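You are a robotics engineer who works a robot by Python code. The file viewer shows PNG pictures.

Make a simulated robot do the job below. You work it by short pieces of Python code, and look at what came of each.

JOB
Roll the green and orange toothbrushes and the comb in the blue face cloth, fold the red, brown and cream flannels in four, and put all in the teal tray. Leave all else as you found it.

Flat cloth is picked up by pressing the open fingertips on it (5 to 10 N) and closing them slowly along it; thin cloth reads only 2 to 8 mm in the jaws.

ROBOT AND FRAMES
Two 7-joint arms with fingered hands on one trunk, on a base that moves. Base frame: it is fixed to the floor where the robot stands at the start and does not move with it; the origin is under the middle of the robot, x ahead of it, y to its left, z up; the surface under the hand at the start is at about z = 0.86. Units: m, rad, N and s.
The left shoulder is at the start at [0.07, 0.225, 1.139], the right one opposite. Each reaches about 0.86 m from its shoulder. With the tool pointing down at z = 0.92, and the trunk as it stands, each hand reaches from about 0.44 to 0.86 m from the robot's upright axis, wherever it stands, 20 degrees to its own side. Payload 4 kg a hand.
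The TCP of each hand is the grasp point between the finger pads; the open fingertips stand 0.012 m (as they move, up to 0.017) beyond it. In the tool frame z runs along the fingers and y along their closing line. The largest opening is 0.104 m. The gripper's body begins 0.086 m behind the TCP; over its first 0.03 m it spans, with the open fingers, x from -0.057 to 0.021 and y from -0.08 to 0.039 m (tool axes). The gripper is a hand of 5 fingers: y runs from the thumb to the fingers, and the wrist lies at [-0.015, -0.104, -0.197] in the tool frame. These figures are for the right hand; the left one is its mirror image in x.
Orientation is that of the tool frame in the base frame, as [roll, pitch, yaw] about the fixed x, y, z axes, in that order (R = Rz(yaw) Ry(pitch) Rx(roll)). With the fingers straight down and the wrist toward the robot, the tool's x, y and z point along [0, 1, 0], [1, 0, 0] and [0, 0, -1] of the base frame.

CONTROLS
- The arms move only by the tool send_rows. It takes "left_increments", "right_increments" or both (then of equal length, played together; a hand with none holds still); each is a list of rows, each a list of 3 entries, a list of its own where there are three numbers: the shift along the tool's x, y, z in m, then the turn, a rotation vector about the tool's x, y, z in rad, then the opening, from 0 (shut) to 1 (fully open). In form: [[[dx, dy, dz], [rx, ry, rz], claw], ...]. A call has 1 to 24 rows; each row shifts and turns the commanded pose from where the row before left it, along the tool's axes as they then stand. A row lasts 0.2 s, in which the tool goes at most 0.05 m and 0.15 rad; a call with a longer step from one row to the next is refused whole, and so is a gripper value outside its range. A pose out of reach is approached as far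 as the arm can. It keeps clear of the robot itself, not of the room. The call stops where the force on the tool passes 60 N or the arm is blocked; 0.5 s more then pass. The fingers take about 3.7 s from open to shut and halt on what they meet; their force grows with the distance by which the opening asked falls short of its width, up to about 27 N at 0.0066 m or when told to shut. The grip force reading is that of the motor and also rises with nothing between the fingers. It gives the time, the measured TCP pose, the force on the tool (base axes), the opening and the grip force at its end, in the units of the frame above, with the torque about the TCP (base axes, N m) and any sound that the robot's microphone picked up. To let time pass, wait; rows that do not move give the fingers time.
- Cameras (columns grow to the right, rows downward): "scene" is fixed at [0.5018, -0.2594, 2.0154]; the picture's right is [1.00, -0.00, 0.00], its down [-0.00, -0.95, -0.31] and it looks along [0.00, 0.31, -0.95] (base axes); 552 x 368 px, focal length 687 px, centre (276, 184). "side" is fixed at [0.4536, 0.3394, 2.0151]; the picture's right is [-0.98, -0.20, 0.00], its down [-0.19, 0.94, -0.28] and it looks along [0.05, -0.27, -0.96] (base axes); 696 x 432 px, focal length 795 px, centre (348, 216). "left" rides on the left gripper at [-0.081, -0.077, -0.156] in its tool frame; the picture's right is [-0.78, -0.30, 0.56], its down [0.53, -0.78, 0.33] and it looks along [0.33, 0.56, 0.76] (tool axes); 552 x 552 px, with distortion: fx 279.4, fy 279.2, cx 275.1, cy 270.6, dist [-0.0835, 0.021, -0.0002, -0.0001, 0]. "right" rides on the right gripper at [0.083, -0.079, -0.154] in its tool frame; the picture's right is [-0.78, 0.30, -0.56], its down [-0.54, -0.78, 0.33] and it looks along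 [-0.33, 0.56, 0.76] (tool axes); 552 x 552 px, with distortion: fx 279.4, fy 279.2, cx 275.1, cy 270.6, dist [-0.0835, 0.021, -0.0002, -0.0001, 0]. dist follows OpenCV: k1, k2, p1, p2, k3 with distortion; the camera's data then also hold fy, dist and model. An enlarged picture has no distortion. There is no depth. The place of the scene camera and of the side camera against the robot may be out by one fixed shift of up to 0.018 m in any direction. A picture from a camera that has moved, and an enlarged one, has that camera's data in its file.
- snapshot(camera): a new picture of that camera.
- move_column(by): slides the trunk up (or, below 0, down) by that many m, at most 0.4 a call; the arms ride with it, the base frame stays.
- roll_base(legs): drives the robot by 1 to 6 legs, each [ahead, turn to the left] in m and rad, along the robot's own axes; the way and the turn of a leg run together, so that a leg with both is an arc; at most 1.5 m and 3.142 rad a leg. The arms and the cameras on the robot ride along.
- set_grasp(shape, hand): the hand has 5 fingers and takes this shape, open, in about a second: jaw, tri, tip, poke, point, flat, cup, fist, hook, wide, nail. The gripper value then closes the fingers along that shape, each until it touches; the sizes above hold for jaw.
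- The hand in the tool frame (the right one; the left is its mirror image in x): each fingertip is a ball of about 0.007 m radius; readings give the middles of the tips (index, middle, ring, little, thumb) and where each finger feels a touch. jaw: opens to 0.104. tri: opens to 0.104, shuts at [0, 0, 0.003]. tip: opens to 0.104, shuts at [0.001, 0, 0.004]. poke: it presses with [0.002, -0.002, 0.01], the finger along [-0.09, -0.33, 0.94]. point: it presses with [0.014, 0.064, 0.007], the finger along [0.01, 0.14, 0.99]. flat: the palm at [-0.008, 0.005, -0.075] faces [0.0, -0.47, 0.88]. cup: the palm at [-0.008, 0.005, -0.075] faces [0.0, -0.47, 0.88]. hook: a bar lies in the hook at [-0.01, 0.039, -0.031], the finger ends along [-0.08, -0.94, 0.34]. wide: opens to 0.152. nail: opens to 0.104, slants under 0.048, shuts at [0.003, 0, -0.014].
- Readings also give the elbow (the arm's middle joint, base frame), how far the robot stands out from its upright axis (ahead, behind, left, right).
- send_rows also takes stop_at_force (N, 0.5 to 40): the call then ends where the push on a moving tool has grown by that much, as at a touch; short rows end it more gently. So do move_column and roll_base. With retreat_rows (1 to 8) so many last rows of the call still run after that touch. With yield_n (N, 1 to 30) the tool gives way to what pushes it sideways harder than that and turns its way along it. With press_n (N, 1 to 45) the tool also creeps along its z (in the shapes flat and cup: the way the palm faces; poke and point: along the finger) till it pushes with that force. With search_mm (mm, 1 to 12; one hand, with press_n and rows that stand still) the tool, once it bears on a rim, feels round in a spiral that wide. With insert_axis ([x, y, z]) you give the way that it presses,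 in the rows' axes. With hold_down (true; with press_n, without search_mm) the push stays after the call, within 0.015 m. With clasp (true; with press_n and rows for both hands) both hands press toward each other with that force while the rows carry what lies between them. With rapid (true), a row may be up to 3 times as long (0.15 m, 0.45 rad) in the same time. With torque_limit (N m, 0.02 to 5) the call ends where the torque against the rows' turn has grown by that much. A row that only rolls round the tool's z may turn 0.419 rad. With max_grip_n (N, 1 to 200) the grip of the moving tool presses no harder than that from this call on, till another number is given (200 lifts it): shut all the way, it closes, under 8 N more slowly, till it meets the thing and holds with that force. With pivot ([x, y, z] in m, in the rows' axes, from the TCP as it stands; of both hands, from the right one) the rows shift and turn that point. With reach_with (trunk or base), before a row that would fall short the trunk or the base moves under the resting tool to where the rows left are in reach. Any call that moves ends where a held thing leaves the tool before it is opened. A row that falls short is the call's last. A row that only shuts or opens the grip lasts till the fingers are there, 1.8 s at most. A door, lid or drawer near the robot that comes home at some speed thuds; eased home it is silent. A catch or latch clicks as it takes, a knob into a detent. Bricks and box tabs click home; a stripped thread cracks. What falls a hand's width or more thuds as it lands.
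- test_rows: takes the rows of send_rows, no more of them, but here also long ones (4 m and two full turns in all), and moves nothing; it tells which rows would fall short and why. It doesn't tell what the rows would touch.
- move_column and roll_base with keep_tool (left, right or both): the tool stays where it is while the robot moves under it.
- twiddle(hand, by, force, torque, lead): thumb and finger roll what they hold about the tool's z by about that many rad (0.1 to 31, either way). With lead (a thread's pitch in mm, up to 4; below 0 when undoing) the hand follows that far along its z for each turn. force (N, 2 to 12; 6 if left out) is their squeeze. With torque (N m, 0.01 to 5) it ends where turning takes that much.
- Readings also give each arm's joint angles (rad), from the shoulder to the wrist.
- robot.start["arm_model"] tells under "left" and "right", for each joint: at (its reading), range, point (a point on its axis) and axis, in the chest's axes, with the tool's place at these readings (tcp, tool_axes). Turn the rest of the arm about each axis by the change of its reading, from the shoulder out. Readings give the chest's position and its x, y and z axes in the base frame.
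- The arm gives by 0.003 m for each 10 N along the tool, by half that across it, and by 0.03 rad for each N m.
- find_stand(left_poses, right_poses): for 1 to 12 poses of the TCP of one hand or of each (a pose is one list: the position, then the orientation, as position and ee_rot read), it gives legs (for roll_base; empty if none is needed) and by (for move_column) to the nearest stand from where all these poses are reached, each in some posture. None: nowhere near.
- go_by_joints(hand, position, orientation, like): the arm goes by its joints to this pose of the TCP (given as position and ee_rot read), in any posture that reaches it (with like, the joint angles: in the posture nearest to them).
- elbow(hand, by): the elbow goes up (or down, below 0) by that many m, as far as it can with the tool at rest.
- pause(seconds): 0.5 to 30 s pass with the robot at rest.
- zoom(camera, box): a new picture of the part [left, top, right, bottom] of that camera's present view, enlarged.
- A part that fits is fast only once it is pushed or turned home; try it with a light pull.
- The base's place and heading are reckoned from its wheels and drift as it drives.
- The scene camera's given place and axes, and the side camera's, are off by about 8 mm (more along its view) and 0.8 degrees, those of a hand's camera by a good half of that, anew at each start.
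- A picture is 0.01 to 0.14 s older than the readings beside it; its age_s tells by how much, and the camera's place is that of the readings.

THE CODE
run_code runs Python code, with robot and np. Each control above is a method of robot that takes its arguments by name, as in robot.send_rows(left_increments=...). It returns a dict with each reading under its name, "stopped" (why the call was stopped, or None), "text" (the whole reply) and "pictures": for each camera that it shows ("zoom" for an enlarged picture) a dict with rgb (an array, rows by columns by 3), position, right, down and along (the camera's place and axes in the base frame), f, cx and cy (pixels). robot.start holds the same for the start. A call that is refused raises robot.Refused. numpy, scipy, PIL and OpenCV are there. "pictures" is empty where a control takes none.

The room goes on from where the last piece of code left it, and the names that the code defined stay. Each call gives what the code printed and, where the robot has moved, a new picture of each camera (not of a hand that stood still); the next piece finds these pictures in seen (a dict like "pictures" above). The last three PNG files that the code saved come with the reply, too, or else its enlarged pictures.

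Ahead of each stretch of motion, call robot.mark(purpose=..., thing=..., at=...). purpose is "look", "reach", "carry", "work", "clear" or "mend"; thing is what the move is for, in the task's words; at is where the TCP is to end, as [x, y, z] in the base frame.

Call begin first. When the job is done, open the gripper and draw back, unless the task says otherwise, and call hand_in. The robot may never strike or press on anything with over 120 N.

Request:
begin()

```text
The code runs in /workdir/runs/start0.
time_s: 0.0
left_position: [0.5665, 0.2391, 1.0506]
left_ee_rot: [-3.142, 0.0, 1.571]
left_contact_force: [0.0, 0.0, 0.0]
left_moment: [0.0, 0.0, 0.0]
left_gripper_width: 0.1037
left_grasp_force: 0.1
left_shape: jaw
left_fingertips: [[-0.0059, 0.0579, 0.0029], [0.0121, 0.0587, 0.0034], [0.0273, 0.0598, 0.0002], [0.0438, 0.0571, -0.019], [0.0005, -0.0586, 0.002]]
left_joint angles: [1.3, 0.848, -0.857, 1.888, 1.026, -1.688, 0.796]
left_elbow: [0.295, 0.463, 1.09]
right_position: [0.467, -0.2144, 1.0029]
right_ee_rot: [-3.138, 0.0, 1.567]
right_contact_force: [0.0, 0.0, 0.0]
right_moment: [0.0, 0.0, 0.0]
right_gripper_width: 0.1037
right_grasp_force: 0.0
right_shape: jaw
right_fingertips: [[0.0055, 0.0584, 0.0029], [-0.011, 0.059, 0.0038], [-0.0284, 0.0583, 0.0006], [-0.0428, 0.0575, -0.0199], [0.0, -0.0583, 0.0023]]
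right_joint angles: [1.216, 1.005, -0.925, 2.297, 1.047, -1.693, 1.093]
right_elbow: [0.253, -0.495, 1.084]
trunk travel left (down, up): [-0.634, 0.306]
robot x, y, heading: [-0.0028, -0.0043, -0.002]
stands out: [0.64, 0.27, 0.54, 0.57]
chest position: [0.0001, -0.0, 1.1385]
chest axes: [[1.0, 0.0, -0.0002], [0.0, 1.0, 0.0], [0.0002, 0.0, 1.0]]
at 0 s; pictures: scene, right, left, side
```

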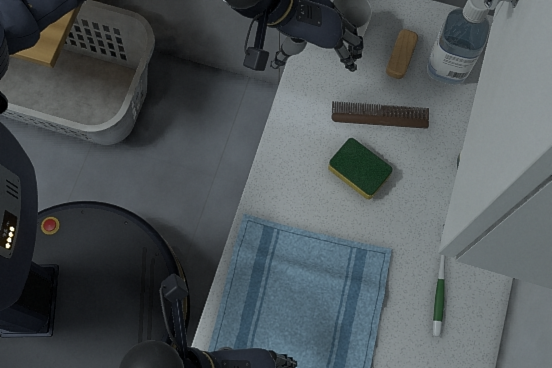

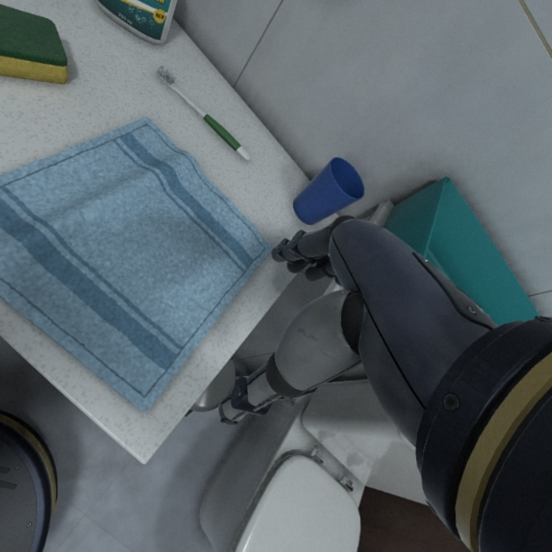

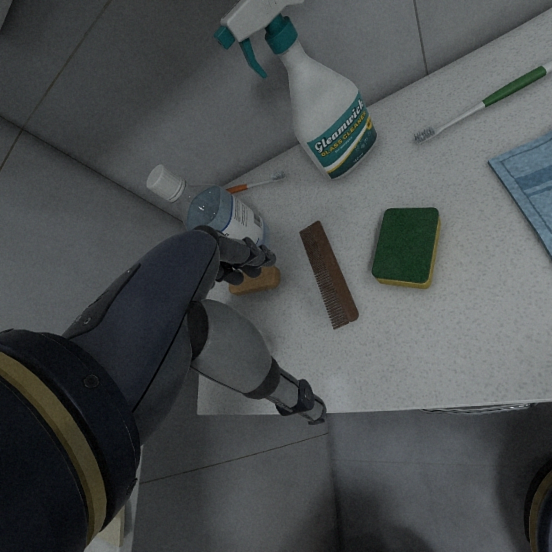

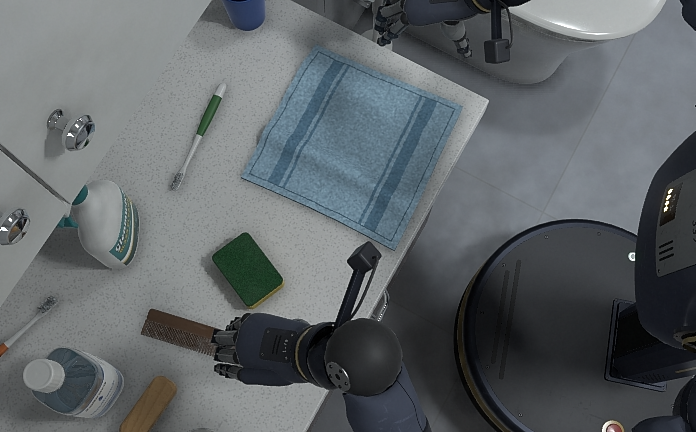

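```python
import json
print(robot.start.keys())
for k,v in robot.start.items():
    if k not in ('pictures','text'): print(k, v)
for c,p in robot.start['pictures'].items():
    print(c, {k:(v if k!='rgb' else v.shape) for k,v in p.items()})
from PIL import Image
for c,p in robot.start['pictures'].items():
    im=Image.fromarray(p['rgb']); im=im.resize((im.width*2,im.height*2),Image.LANCZOS); im.save(f'start_{c}.png')
print([m for m in dir(robot) if not m.startswith('_')])
```

```text
dict_keys(['stopped', 'text', 'time_s', 'left_position', 'left_ee_rot', 'left_contact_force', 'left_moment', 'left_gripper_width', 'left_grasp_force', 'left_shape', 'left_fingertips', 'left_joint angles', 'left_elbow', 'right_position', 'right_ee_rot', 'right_contact_force', 'right_moment', 'right_gripper_width', 'right_grasp_force', 'right_shape', 'right_fingertips', 'right_joint angles', 'right_elbow', 'trunk travel left (down, up)', 'robot x, y, heading', 'stands out', 'chest position', 'chest axes', 'pictures', 'arm_model'])
stopped None
time_s 0.0
left_position [0.5665, 0.2391, 1.0506]
left_ee_rot [-3.142, 0.0, 1.571]
left_contact_force [0.0, 0.0, 0.0]
left_moment [0.0, 0.0, 0.0]
left_gripper_width 0.1037
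left_grasp_force 0.1
left_shape jaw
left_fingertips [[-0.0059, 0.0579, 0.0029], [0.0121, 0.0587, 0.0034], [0.0273, 0.0598, 0.0002], [0.0438, 0.0571, -0.019], [0.0005, -0.0586, 0.002]]
left_joint angles [1.3, 0.848, -0.857, 1.888, 1.026, -1.688, 0.796]
left_elbow [0.295, 0.463, 1.09]
right_position [0.467, -0.2144, 1.0029]
right_ee_rot [-3.138, 0.0, 1.567]
right_contact_force [0.0, 0.0, 0.0]
right_moment [0.0, 0.0, 0.0]
right_gripper_width 0.1037
right_grasp_force 0.0
right_shape jaw
right_fingertips [[0.0055, 0.0584, 0.0029], [-0.011, 0.059, 0.0038], [-0.0284, 0.0583, 0.0006], [-0.0428, 0.0575, -0.0199], [0.0, -0.0583, 0.0023]]
right_joint angles [1.216, 1.005, -0.925, 2.297, 1.047, -1.693, 1.093]
right_elbow [0.253, -0.495, 1.084]
trunk travel left (down, up) [-0.634, 0.306]
robot x, y, heading [-0.0028, -0.0043, -0.002]
stands out [0.64, 0.27, 0.54, 0.57]
chest position [0.0001, -0.0, 1.1385]
chest axes [[1.0, 0.0, -0.0002], [0.0, 1.0, 0.0], [0.0002, 0.0, 1.0]]
arm_model {'left': {'at': [1.30044, 0.84858, -0.85643, 1.88862, 1.02713, -1.68704, 0.795], 'range': [[-1.15192, 2.96706], [-0.40143, 2.56563], [-2.56563, 2.56563], [0.03491, 2.51327], [-2.86234, 2.86234], [-2.00713, 2.00713], [-3.00197, 3.00197]], 'point': [[0.0698, 0.155, 0.0001], [0.0698, 0.225, 0.0001], [0.1329, 0.2993, -0.0174], [0.2945, 0.4626, -0.0485], [0.3593, 0.4035, 0.0018], [0.4617, 0.254, 0.1096], [0.4948, 0.254, 0.0656]], 'axis': [[0.0, -1.0, 0.0], [0.2669, 0.0, 0.9637], [-0.637, -0.7504, 0.1765], [0.2721, -0.4331, -0.8593], [-0.486, 0.7088, -0.5112], [-0.5699, -0.7005, -0.4295], [-0.6016, -0.0003, 0.7988]], 'slides': [False, False, False, False, False, False, False], 'tcp': [0.5661, 0.2391, -0.0877], 'tool_axes': [[-0.0004, 1.0, 0.0], [1.0, 0.0004, -0.0002], [-0.0002, 0.0, -1.0]]}, 'right': {'at':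 [1.21667, 1.00496, -0.92433, 2.2972, 1.04702, -1.69349, 1.09258], 'range': [[-1.15192, 2.96706], [-0.40143, 2.56563], [-2.56563, 2.56563], [0.03491, 2.51327], [-2.86234, 2.86234], [-2.00713, 2.00713], [-3.00197, 3.00197]], 'point': [[0.0698, -0.155, 0.0001], [0.0698, -0.225, 0.0001], [0.1196, -0.3086, -0.0183], [0.2526, -0.495, -0.0546], [0.3005, -0.4146, -0.0162], [0.3626, -0.229, 0.0621], [0.3956, -0.2291, 0.0181]], 'axis': [[0.0, -1.0, 0.0], [-0.3466, 0.0, -0.938], [0.5029, -0.8441, -0.1858], [-0.2003, -0.323, 0.925], [0.2946, 0.8806, 0.3713], [0.709, -0.4619, 0.533], [0.5999, -0.0024, -0.8001]], 'slides': [False, False, False, False, False, False, False], 'tcp': [0.4666, -0.2144, -0.1354], 'tool_axes': [[0.0029, 1.0, -0.0008], [1.0, -0.0029, -0.0024], [-0.0024, -0.0008, -1.0]]}}
scene {'position': array([ 0.5018, -0.2594,  2.0154]), 'right': array([ 1.    , -0.0048,  0.    ]), 'down': array([-0.0046, -0.9498, -0.3128]), 'along': array([ 0.0015,  0.3128, -0.9498]), 'f': 686.7, 'cx': 276.0, 'cy': 184.0, 'age_s': 0.042, 'rgb': (368, 552, 3)}
right {'position': array([ 0.3893, -0.1309,  1.1574]), 'right': array([ 0.2947, -0.7769,  0.5563]), 'down': array([-0.7798, -0.5321, -0.3299]), 'along': array([ 0.5523, -0.3366, -0.7627]), 'f': 279.4, 'cx': 275.1, 'cy': 270.6, 'fy': 279.2, 'dist': array([-0.0835,  0.021 , -0.0002, -0.0001,  0.    ]), 'model': 'radial', 'age_s': 0.031, 'rgb': (552, 552, 3)}
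left {'position': array([0.4893, 0.1573, 1.2052]), 'right': array([-0.2966, -0.7759, -0.5568]), 'down': array([-0.7769,  0.5352, -0.3316]), 'along': array([ 0.5553,  0.3342, -0.7615]), 'f': 279.4, 'cx': 275.1, 'cy': 270.6, 'fy': 279.2, 'dist': array([-0.0835,  0.021 , -0.0002, -0.0001,  0.    ]), 'model': 'radial', 'age_s': 0.037, 'rgb': (552, 552, 3)}
side {'position': array([0.4536, 0.3394, 2.0151]), 'right': array([-0.9804, -0.1969,  0.    ]), 'down': array([-0.1891,  0.9415, -0.279 ]), 'along': array([ 0.0549, -0.2735, -0.9603]), 'f': 795.1, 'cx': 348.0, 'cy': 216.0, 'age_s': 0.029, 'rgb': (432, 696, 3)}
['Refused', 'start']
at 0 s; pictures: start_right.png, start_left.png, start_side.png
```

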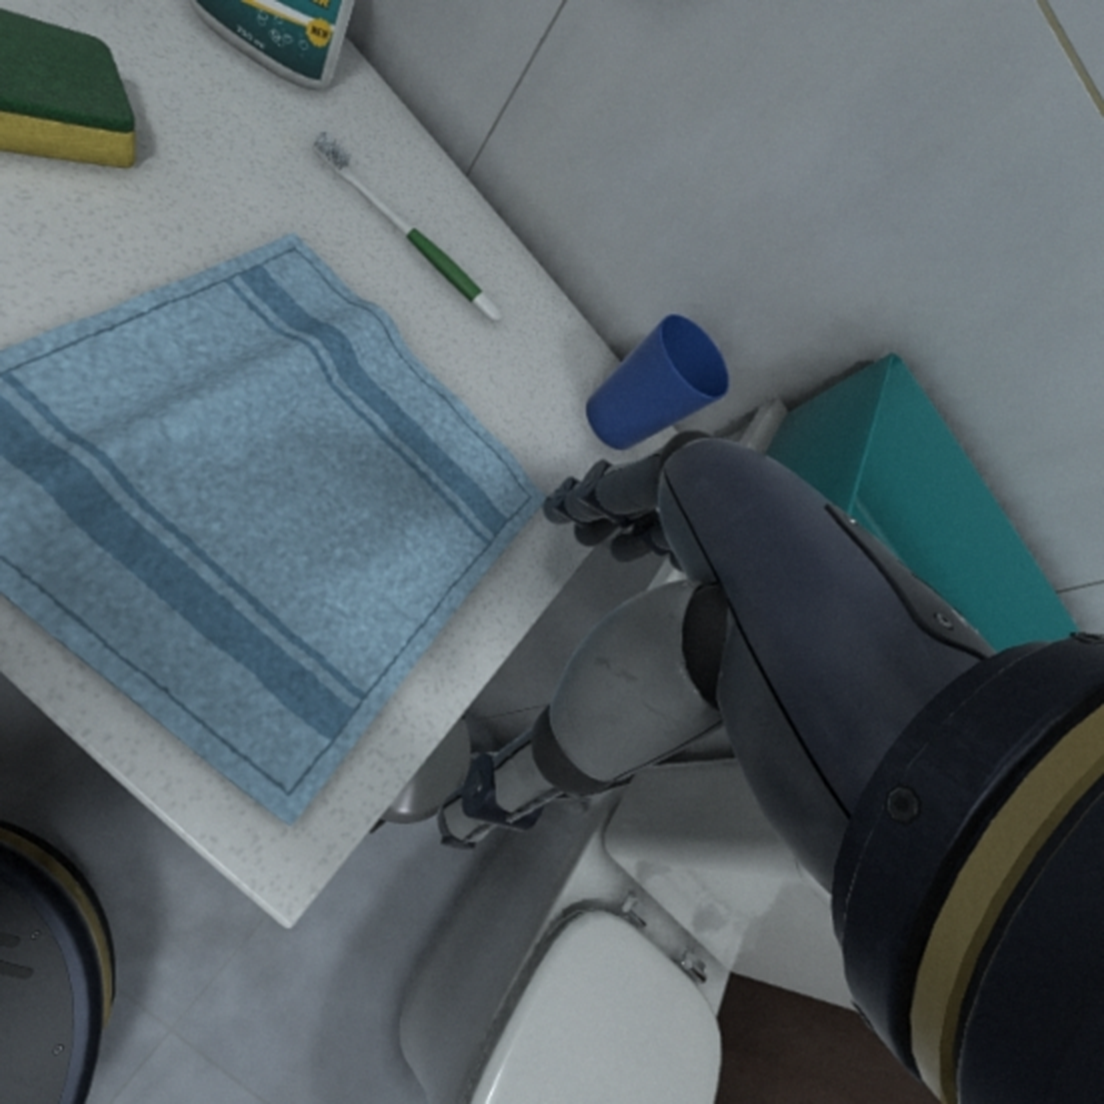

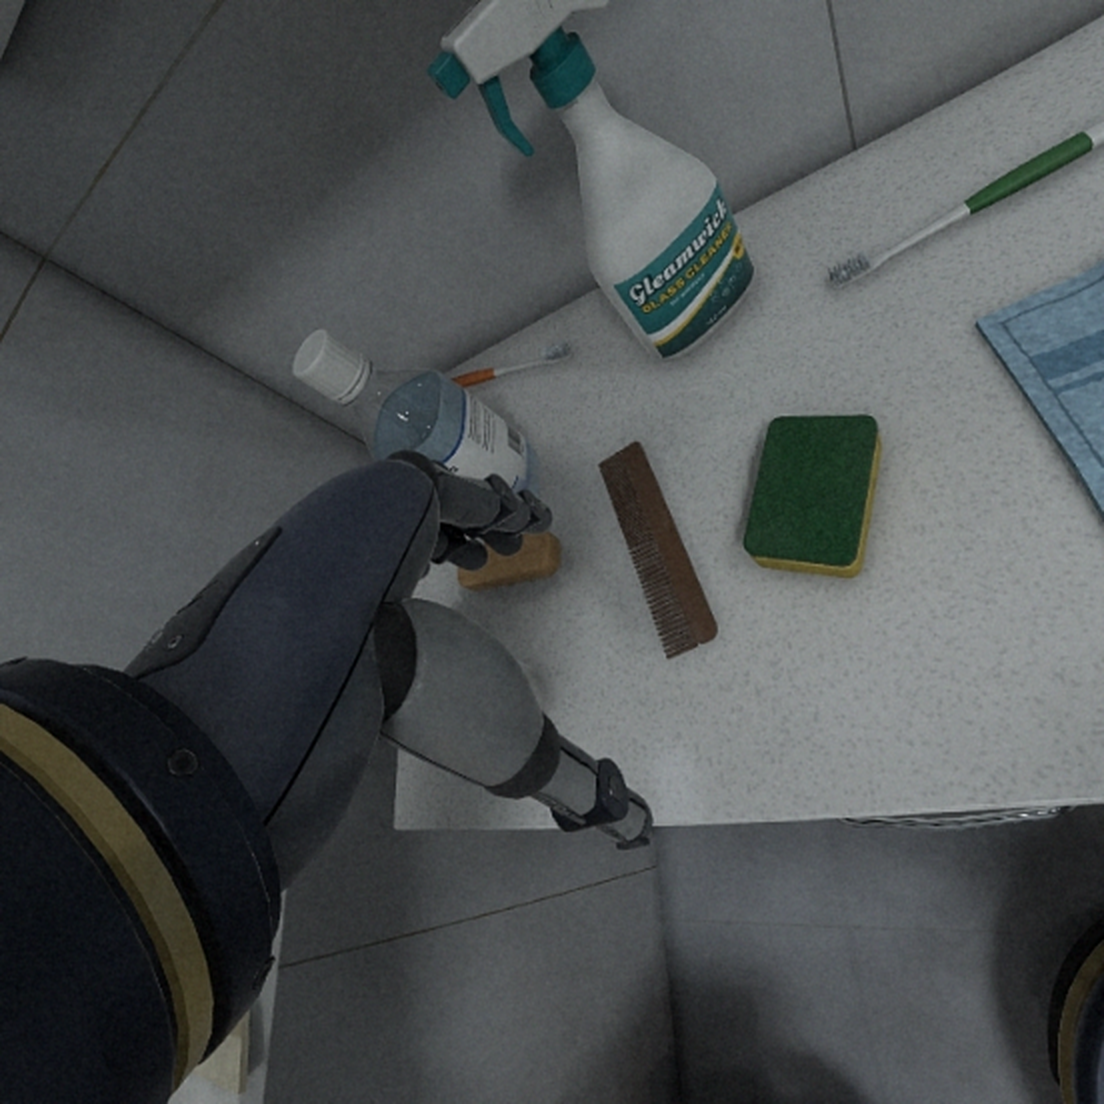

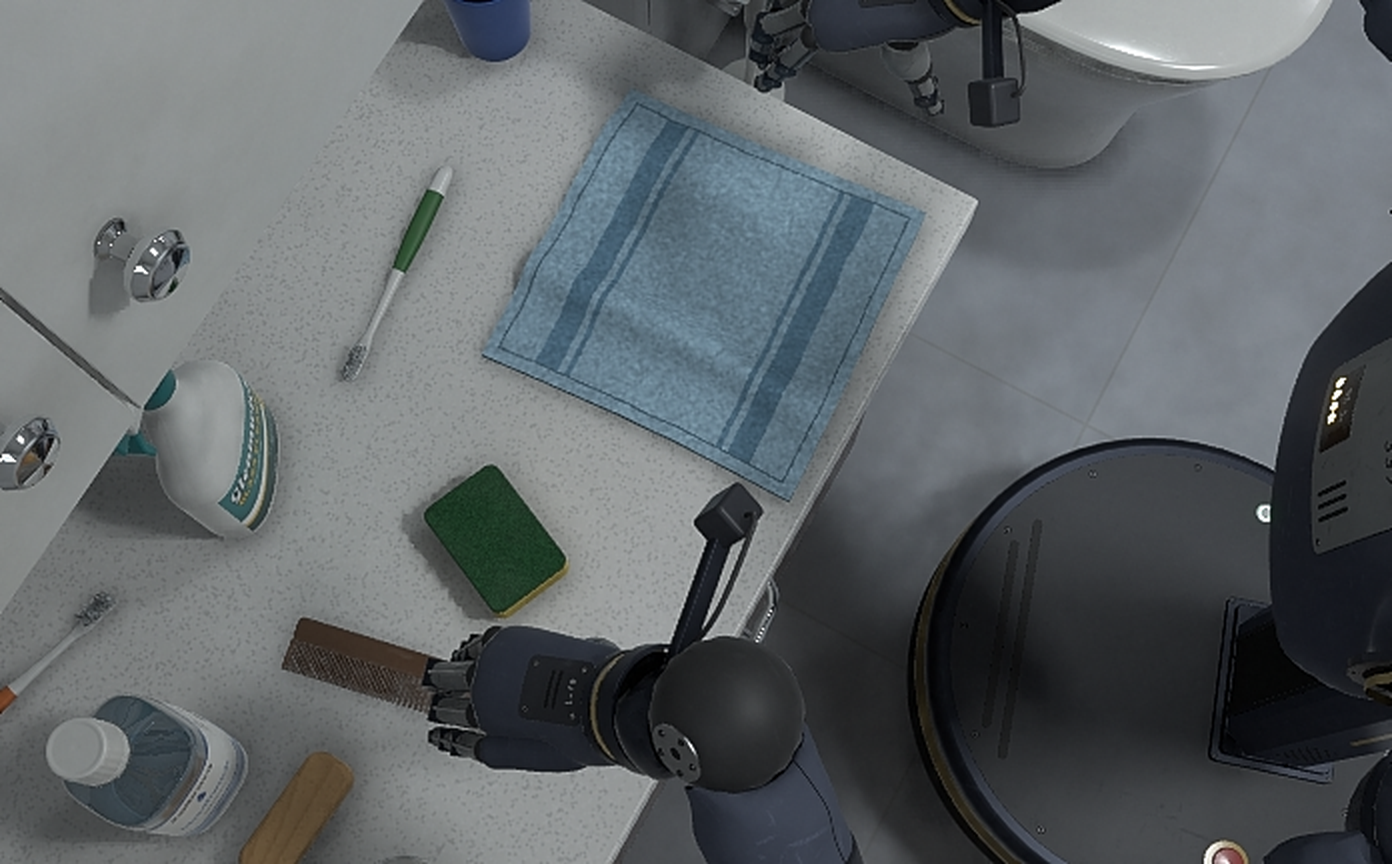

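View /workdir/runs/start0/start_scene.png

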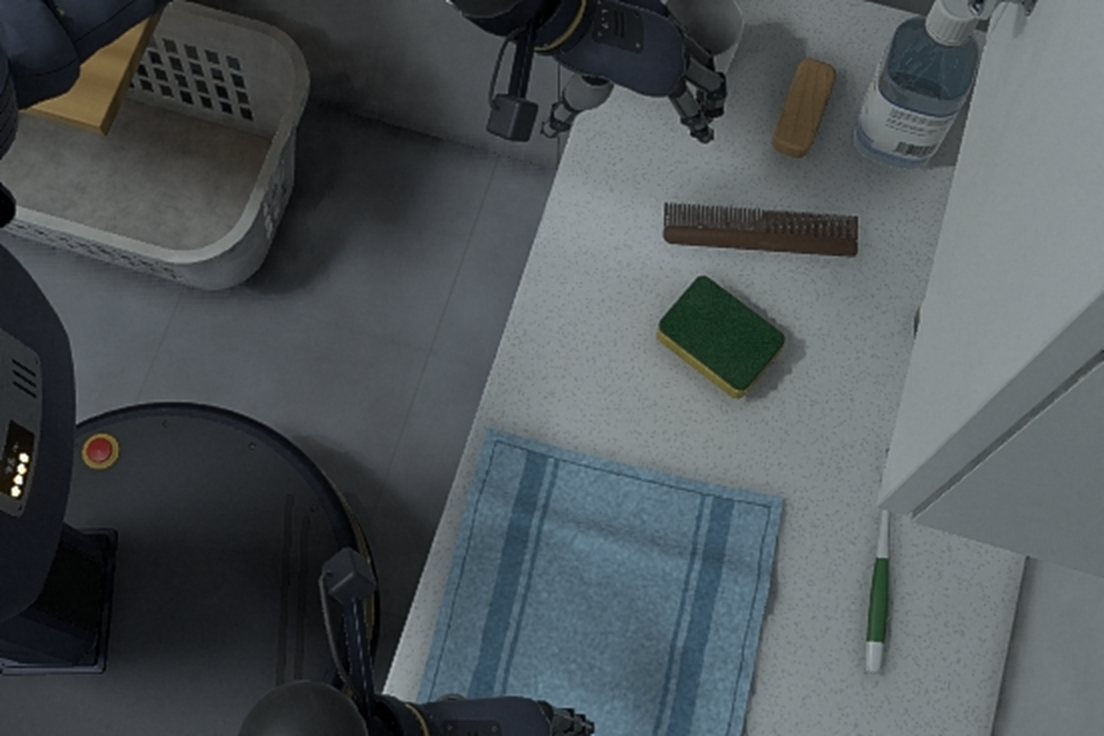

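```python
import cv2
from scipy.spatial.transform import Rotation as Rot
np.set_printoptions(precision=4,suppress=True)
def ray(p,u,v):
    if 'dist' in p and p.get('dist') is not None:
        K=np.array([[p['f'],0,p['cx']],[0,p.get('fy',p['f']),p['cy']],[0,0,1]])
        x,y=cv2.undistortPointsIter(np.array([[[u,v]]],float),K,np.array(p['dist'],float),None,None,(3,50,1e-9))[0,0] if hasattr(cv2,'undistortPointsIter') else cv2.undistortPoints(np.array([[[u,v]]],float),K,np.array(p['dist'],float))[0,0]
    else:
        x=(u-p['cx'])/p['f']; y=(v-p['cy'])/p.get('fy',p['f'])
    d=np.array(p['right'])*x+np.array(p['down'])*y+np.array(p['along'])
    return np.array(p['position'],float), d/np.linalg.norm(d)
def onz(p,u,v,z):
    o,d=ray(p,u,v); return o+d*(z-o[2])/d[2]
def proj(p,P):
    q=np.array(P,float)-np.array(p['position']); z=q@np.array(p['along']); x=q@np.array(p['right'])/z; y=q@np.array(p['down'])/z
    if p.get('dist') is not None:
        k1,k2,p1,p2,k3=p['dist']; r2=x*x+y*y; s=1+k1*r2+k2*r2*r2+k3*r2**3
        x,y=x*s+2*p1*x*y+p2*(r2+2*x*x), y*s+p1*(r2+2*y*y)+2*p2*x*y
    return np.array([p['cx']+p['f']*x,p['cy']+p.get('fy',p['f'])*y])
def tri(*obs):
    A=np.zeros((3,3));b=np.zeros(3);R=[]
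    for p,u,v in obs:
        o,d=ray(p,u,v);M=np.eye(3)-np.outer(d,d);A+=M;b+=M@o;R.append((o,M))
    X=np.linalg.solve(A,b)
    return X,[round(float(np.linalg.norm(M@(X-o))),4) for o,M in R]
def save(p,name,s=2,gain=1.0):
    a=np.clip(p['rgb'].astype(float)*gain,0,255).astype(np.uint8)
    im=Image.fromarray(a); im=im.resize((int(im.width*s),int(im.height*s)),Image.LANCZOS); im.save(name)
S=robot.start['pictures']
z=robot.zoom(camera='scene',box=[0,0,184,150]); print(z['text'])
save(z['pictures']['zoom'],'z1.png',1.5,1.4)
z=robot.zoom(camera='right',box=[280,140,552,400]); save(z['pictures']['zoom'],'z2.png',1.5,1.4)
z=robot.zoom(camera='left',box=[0,380,200,552]); save(z['pictures']['zoom'],'z3.png',1.5,1.4)
print({k:(v if k!='rgb' else v.shape) for k,v in z['pictures']['zoom'].items()})
print('cloth far-left corner',tri((S['scene'],391.5,248),(S['side'],241.5,177.5),(S['right'],147.5,117.5),(S['left'],488,161)))
print('cloth near-left',tri((S['scene'],244,215),(S['side'],395,249.5)))
print('cloth near-right',tri((S['right'],145,412),(S['side'],462,106)))
print('cloth far-right',tri((S['right'],274,247),(S['side'],316,45.5)))
print('counter near-right',tri((S['right'],144.5,464),(S['side'],489,100.5)))
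```

```text
2.45 times; it has an f, cx and cy of its own
{'position': array([0.4893, 0.1573, 1.2052]), 'right': array([-0.2966, -0.7759, -0.5568]), 'down': array([-0.7769,  0.5352, -0.3316]), 'along': array([ 0.5553,  0.3342, -0.7615]), 'f': 691.5, 'cx': 741.2, 'cy': -211.6, 'age_s': 0.037, 'rgb': (552, 552, 3)}
cloth far-left corner (array([ 0.6938, -0.0079,  0.865 ]), [0.0126, 0.0086, 0.006, 0.0025])
cloth near-left (array([0.4449, 0.0557, 0.8903]), [0.004, 0.004])
cloth near-right (array([ 0.3857, -0.1795,  0.9099]), [0.0036, 0.0036])
cloth far-right (array([ 0.6222, -0.2435,  0.8823]), [0.0047, 0.0047])
counter near-right (array([ 0.3484, -0.2036,  0.8904]), [0.0068, 0.0068])
at 0 s; pictures: z1.png, z2.png, z3.png
```

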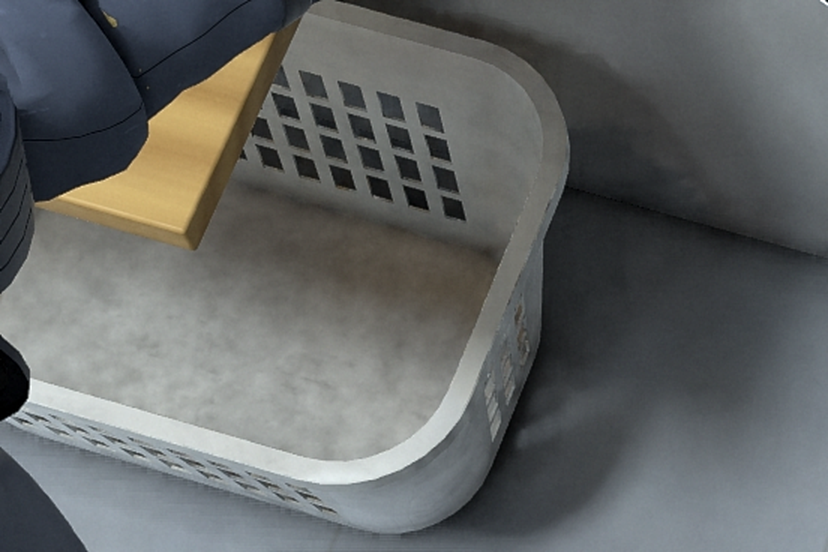

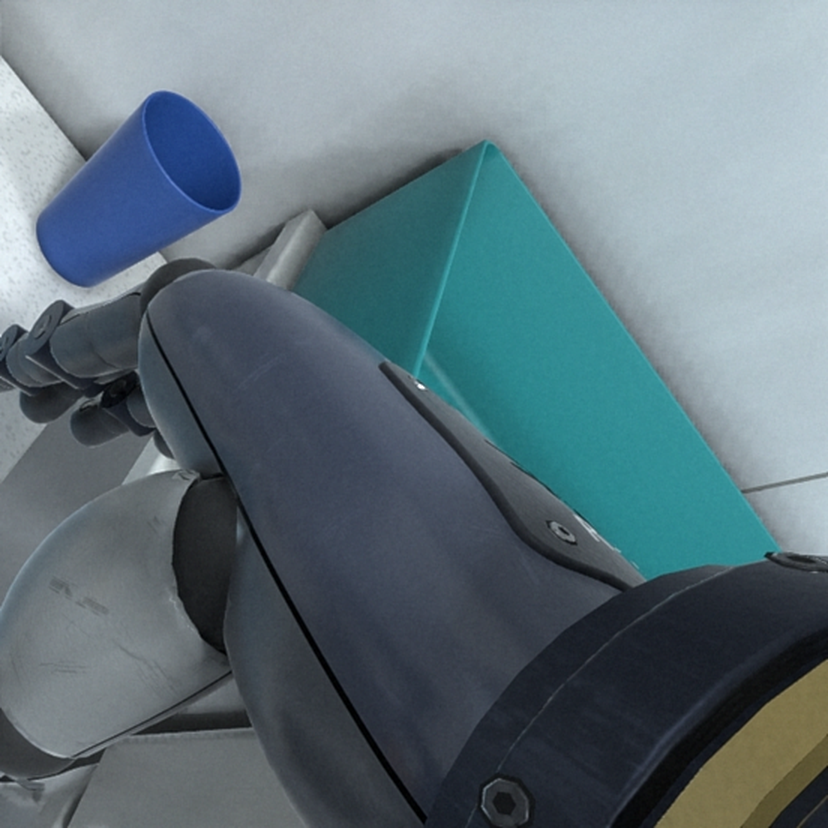

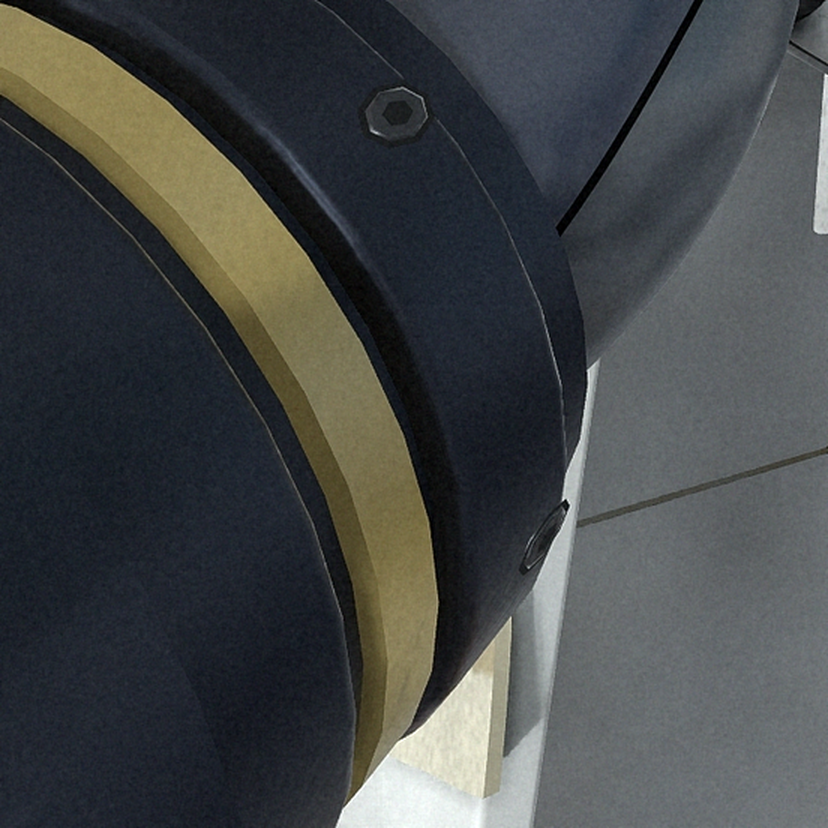

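```python
def projN(p,P):
    q=P-np.array(p['position']); z=q@np.array(p['along']); x=q@np.array(p['right'])/z; y=q@np.array(p['down'])/z
    bad=z<0.02
    if p.get('dist') is not None:
        k1,k2,p1,p2,k3=p['dist']; r2=x*x+y*y; s=1+k1*r2+k2*r2*r2+k3*r2**3
        x,y=x*s+2*p1*x*y+p2*(r2+2*x*x), y*s+p1*(r2+2*y*y)+2*p2*x*y
    u=p['cx']+p['f']*x; v=p['cy']+p.get('fy',p['f'])*y
    u[bad]=-1; v[bad]=-1
    return u,v
def ortho(p,z,x0,x1,y0,y1,res=0.001,gain=1.3,grid=0.1,name=None):
    # picture: up = +x, left = +y
    H=int((x1-x0)/res); W=int((y1-y0)/res)
    X=x1-(np.arange(H)+.5)*res; Y=y1-(np.arange(W)+.5)*res
    P=np.stack(np.broadcast_arrays(X[:,None],Y[None,:],z),-1).astype(float)
    u,v=projN(p,P)
    im=cv2.remap(p['rgb'],u.astype(np.float32),v.astype(np.float32),cv2.INTER_CUBIC)
    im=np.clip(im*gain,0,255).astype(np.uint8).copy()
    if grid:
        for x in np.arange(np.ceil(x0/grid)*grid,x1,grid):
            r=int((x1-x)/res); cv2.line(im,(0,r),(W,r),(255,255,0),1); cv2.putText(im,f'{x:.2f}',(2,r-2),0,0.4,(255,0,0),1)
        for y in np.arange(np.ceil(y0/grid)*grid,y1,grid):
            c=int((y1-y)/res); cv2.line(im,(c,0),(c,H),(255,255,0),1); cv2.putText(im,f'{y:.2f}',(c+2,12),0,0.4,(255,0,0),1)
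    if name: Image.fromarray(im).save(name)
    return im
a=[ortho(S[c],0.86,0.2,1.1,-0.5,0.6,0.0015) for c in ('scene','side','left','right')]
Image.fromarray(np.vstack([np.hstack(a[:2]),np.hstack(a[2:])])).save('map.png')
for uv in [(140,450),(133,550),(122,545),(124,510),(100,540)]:
    print(uv,ray(S['left'],*uv)[1],[onz(S['left'],*uv,z) for z in (0.86,0.75)])
for uv in [(53,67),(80,5),(10,57)]:
    print(uv,[onz(S['scene'],*uv,z) for z in (1.0,0.86,0.75,0.5)])
for uv in [(447,177),(425,255),(537,318),(390,200),(395,207)]:
    print(uv,[onz(S['right'],*uv,z) for z in (0.95,0.9,0.86,0.8)])
print('floor',onz(S['scene'],155,52,0),onz(S['scene'],279,82,0), onz(S['scene'],110,143,0))
```

```text
(140, 450) [ 0.1382  0.8326 -0.5364] [array([0.5782, 0.6931, 0.86  ]), array([0.6066, 0.8639, 0.75  ])]
(133, 550) [-0.0791  0.8524 -0.5169] [array([0.4365, 0.7266, 0.86  ]), array([0.4197, 0.908 , 0.75  ])]
(122, 545) [-0.0614  0.8656 -0.497 ] [array([0.4466, 0.7586, 0.86  ]), array([0.433 , 0.9502, 0.75  ])]
(124, 510) [ 0.0077  0.8644 -0.5027] [array([0.4946, 0.7509, 0.86  ]), array([0.4963, 0.9401, 0.75  ])]
(100, 540) [-0.0359  0.8892 -0.4561] [array([0.4621, 0.8302, 0.86  ]), array([0.4535, 1.0447, 0.75  ])]
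(53, 67) [array([0.1366, 0.2799, 1.    ]), array([0.0862, 0.3543, 0.86  ]), array([0.0467, 0.4127, 0.75  ]), array([-0.0433,  0.5455,  0.5   ])]
(80, 5) [array([0.1712, 0.3975, 1.    ]), array([0.1256, 0.4881, 0.86  ]), array([0.0898, 0.5593, 0.75  ]), array([0.0084, 0.721 , 0.5   ])]
(10, 57) [array([0.0635, 0.2988, 1.    ]), array([0.0031, 0.3757, 0.86  ]), array([-0.0444,  0.4362,  0.75  ]), array([-0.1523,  0.5736,  0.5   ])]
(447, 177) [array([ 1.1091, -0.5917,  0.95  ]), array([ 1.2827, -0.7028,  0.9   ]), array([ 1.4215, -0.7917,  0.86  ]), array([ 1.6298, -0.925 ,  0.8   ])]
(425, 255) [array([ 0.7485, -0.4779,  0.95  ]), array([ 0.8351, -0.5616,  0.9   ]), array([ 0.9044, -0.6285,  0.86  ]), array([ 1.0083, -0.7289,  0.8   ])]
(537, 318) [array([ 0.9412, -1.0781,  0.95  ]), array([ 1.0742, -1.3064,  0.9   ]), array([ 1.1806, -1.4891,  0.86  ]), array([ 1.3403, -1.7631,  0.8   ])]
(390, 200) [array([ 0.7984, -0.376 ,  0.95  ]), array([ 0.8971, -0.435 ,  0.9   ]), array([ 0.976 , -0.4823,  0.86  ]), array([ 1.0943, -0.5532,  0.8   ])]
(395, 207) [array([ 0.7933, -0.39  ,  0.95  ]), array([ 0.8907, -0.4524,  0.9   ]), array([ 0.9686, -0.5024,  0.86  ]), array([ 1.0855, -0.5774,  0.8   ])]
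floor [0.108  0.8647 0.    ] [0.5164 0.7532 0.    ] [-0.0176  0.5429  0.    ]
at 0 s; pictures: map.png
```

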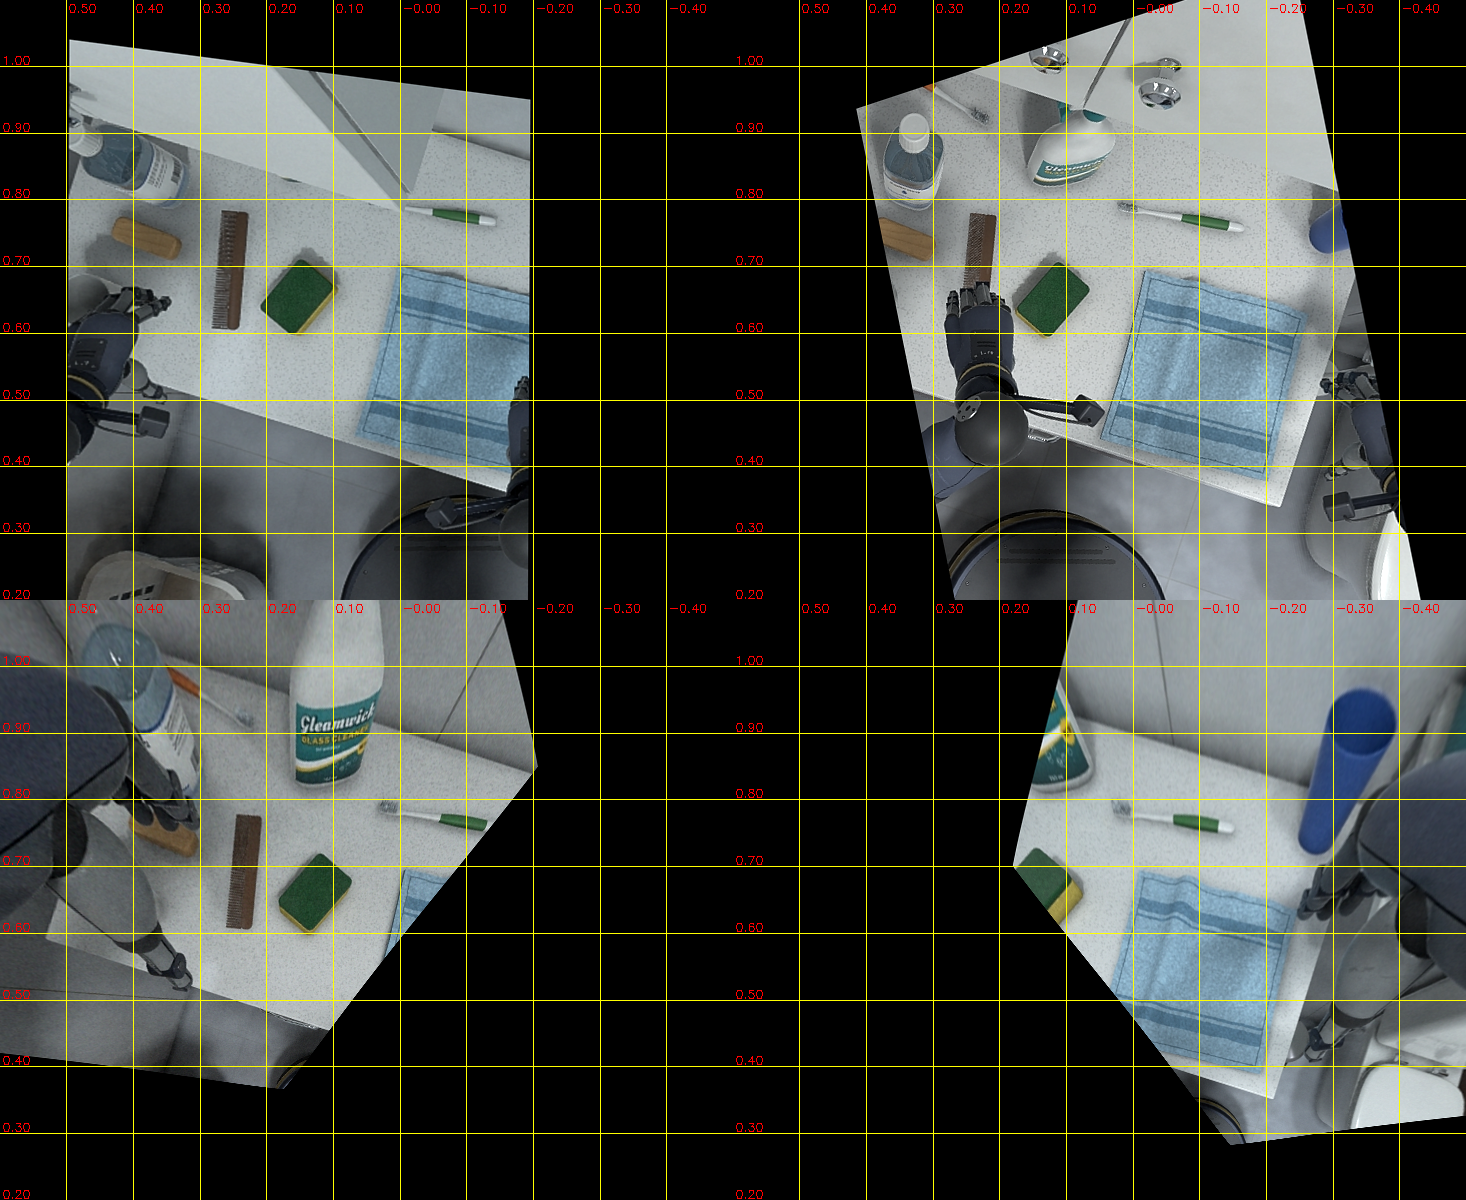

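```python
Z={}
def zm(cam,box,name,s=1.5,gain=1.4):
    p=robot.zoom(camera=cam,box=list(box))['pictures']['zoom']; Z[name]=p; save(p,name+'.png',s,gain); return p
zm('side',[0,170,260,432],'sA',2)
zm('left',[130,110,390,340],'lA',2)
zm('side',[220,20,500,270],'sB',2)
for k in Z: print(k,Z[k]['rgb'].shape,Z[k]['f'],Z[k]['cx'],Z[k]['cy'])
```

```text
sA (432, 696, 3) 1311.1 573.8 75.8
lA (552, 552, 3) 568.0 308.9 374.4
sB (432, 696, 3) 1374.0 327.3 338.7
at 0 s; pictures: sA.png, lA.png, sB.png
```

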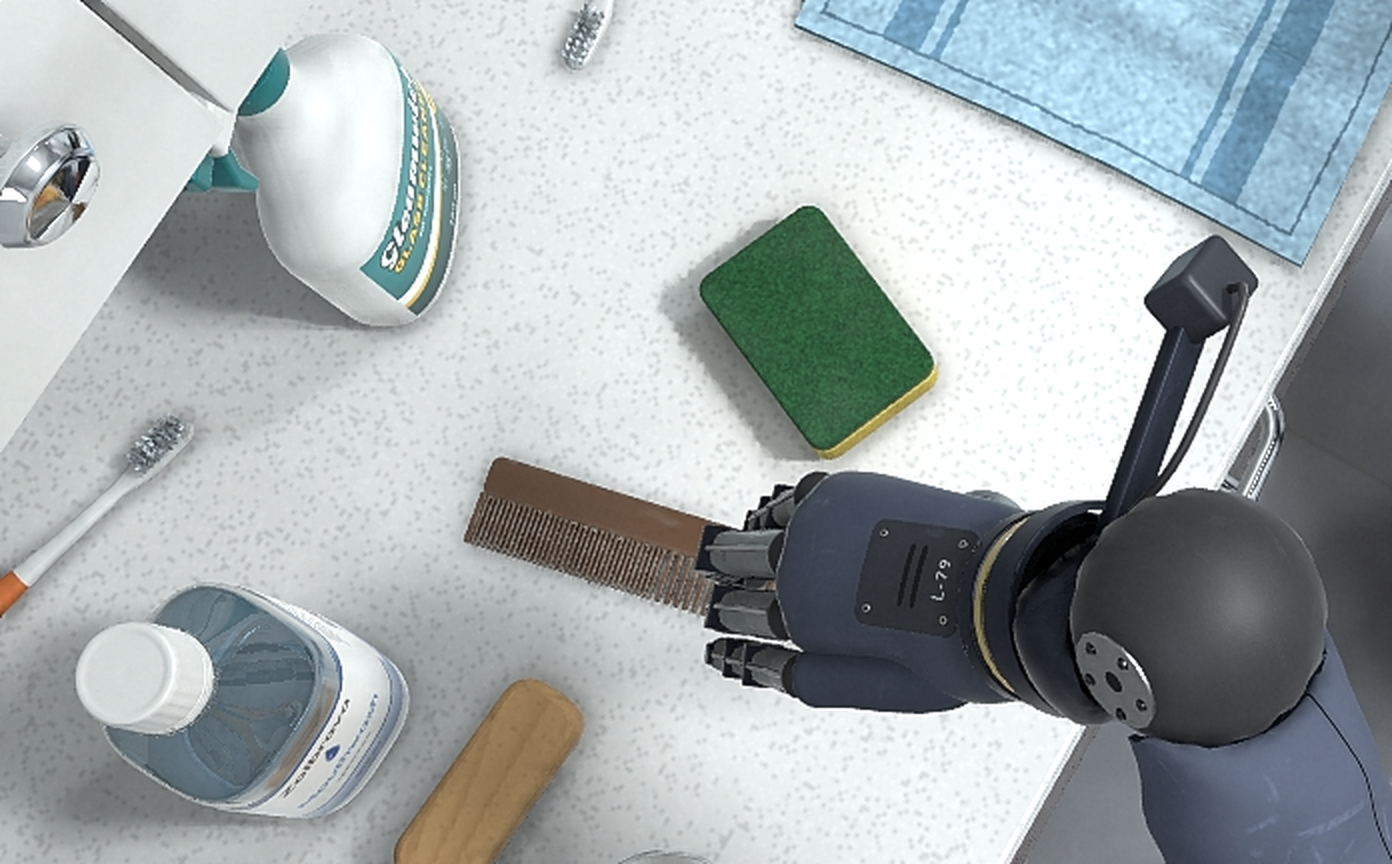

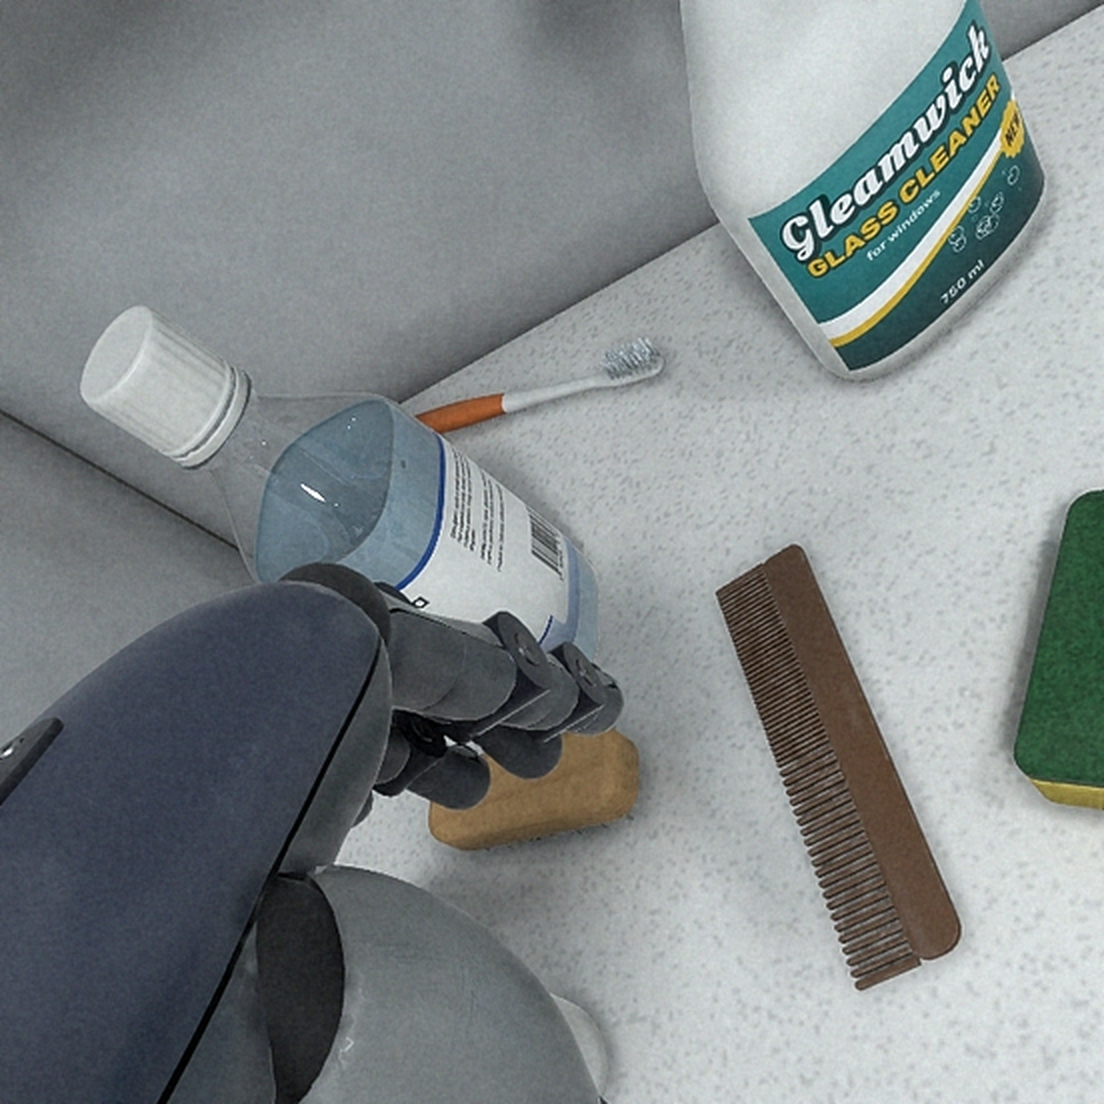

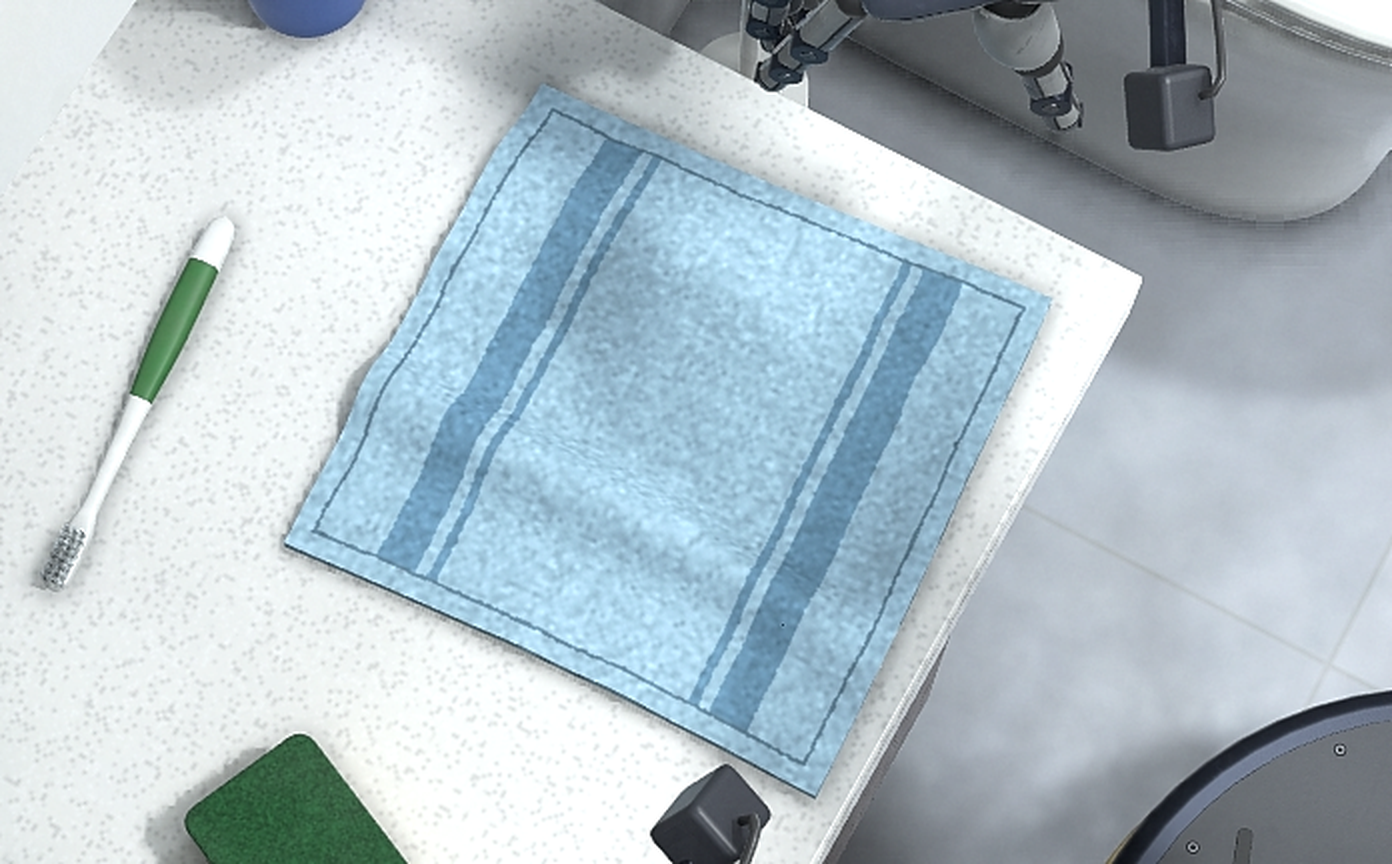

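```python
import time,datetime,os
print(os.cpu_count())
def tiles(cam,boxes):
    return [robot.zoom(camera=cam,box=list(b))['pictures']['zoom'] for b in boxes]
T0={}
T0['scene']=tiles('scene',[(230,0,500,180),(180,170,480,368)])
T0['side']=tiles('side',[(0,200,370,432),(130,0,500,230)])
T0['left']=tiles('left',[(280,20,552,292),(280,180,552,452)])
T0['right']=tiles('right',[(0,0,320,320),(0,200,300,500)])
def mosaic(ps,z,x0,x1,y0,y1,res):
    out=None
    for p in ps:
        im=ortho(p,z,x0,x1,y0,y1,res,1.0,None)
        if out is None: out=im
        else:
            m=cv2.erode((out.sum(2)>0).astype(np.uint8),np.ones((7,7)))==0
            out[m]=im[m]
    return out
ext=(0.3,1.0,-0.35,0.5,0.001)
M={c:mosaic(T0[c],0.86,*ext) for c in T0}
Image.fromarray(np.clip(np.vstack([np.hstack([M['scene'],M['side']]),np.hstack([M['left'],M['right']])])*1.3,0,255).astype(np.uint8)).save('map.png')
```

```text
2
at 0 s; pictures: map.png
```

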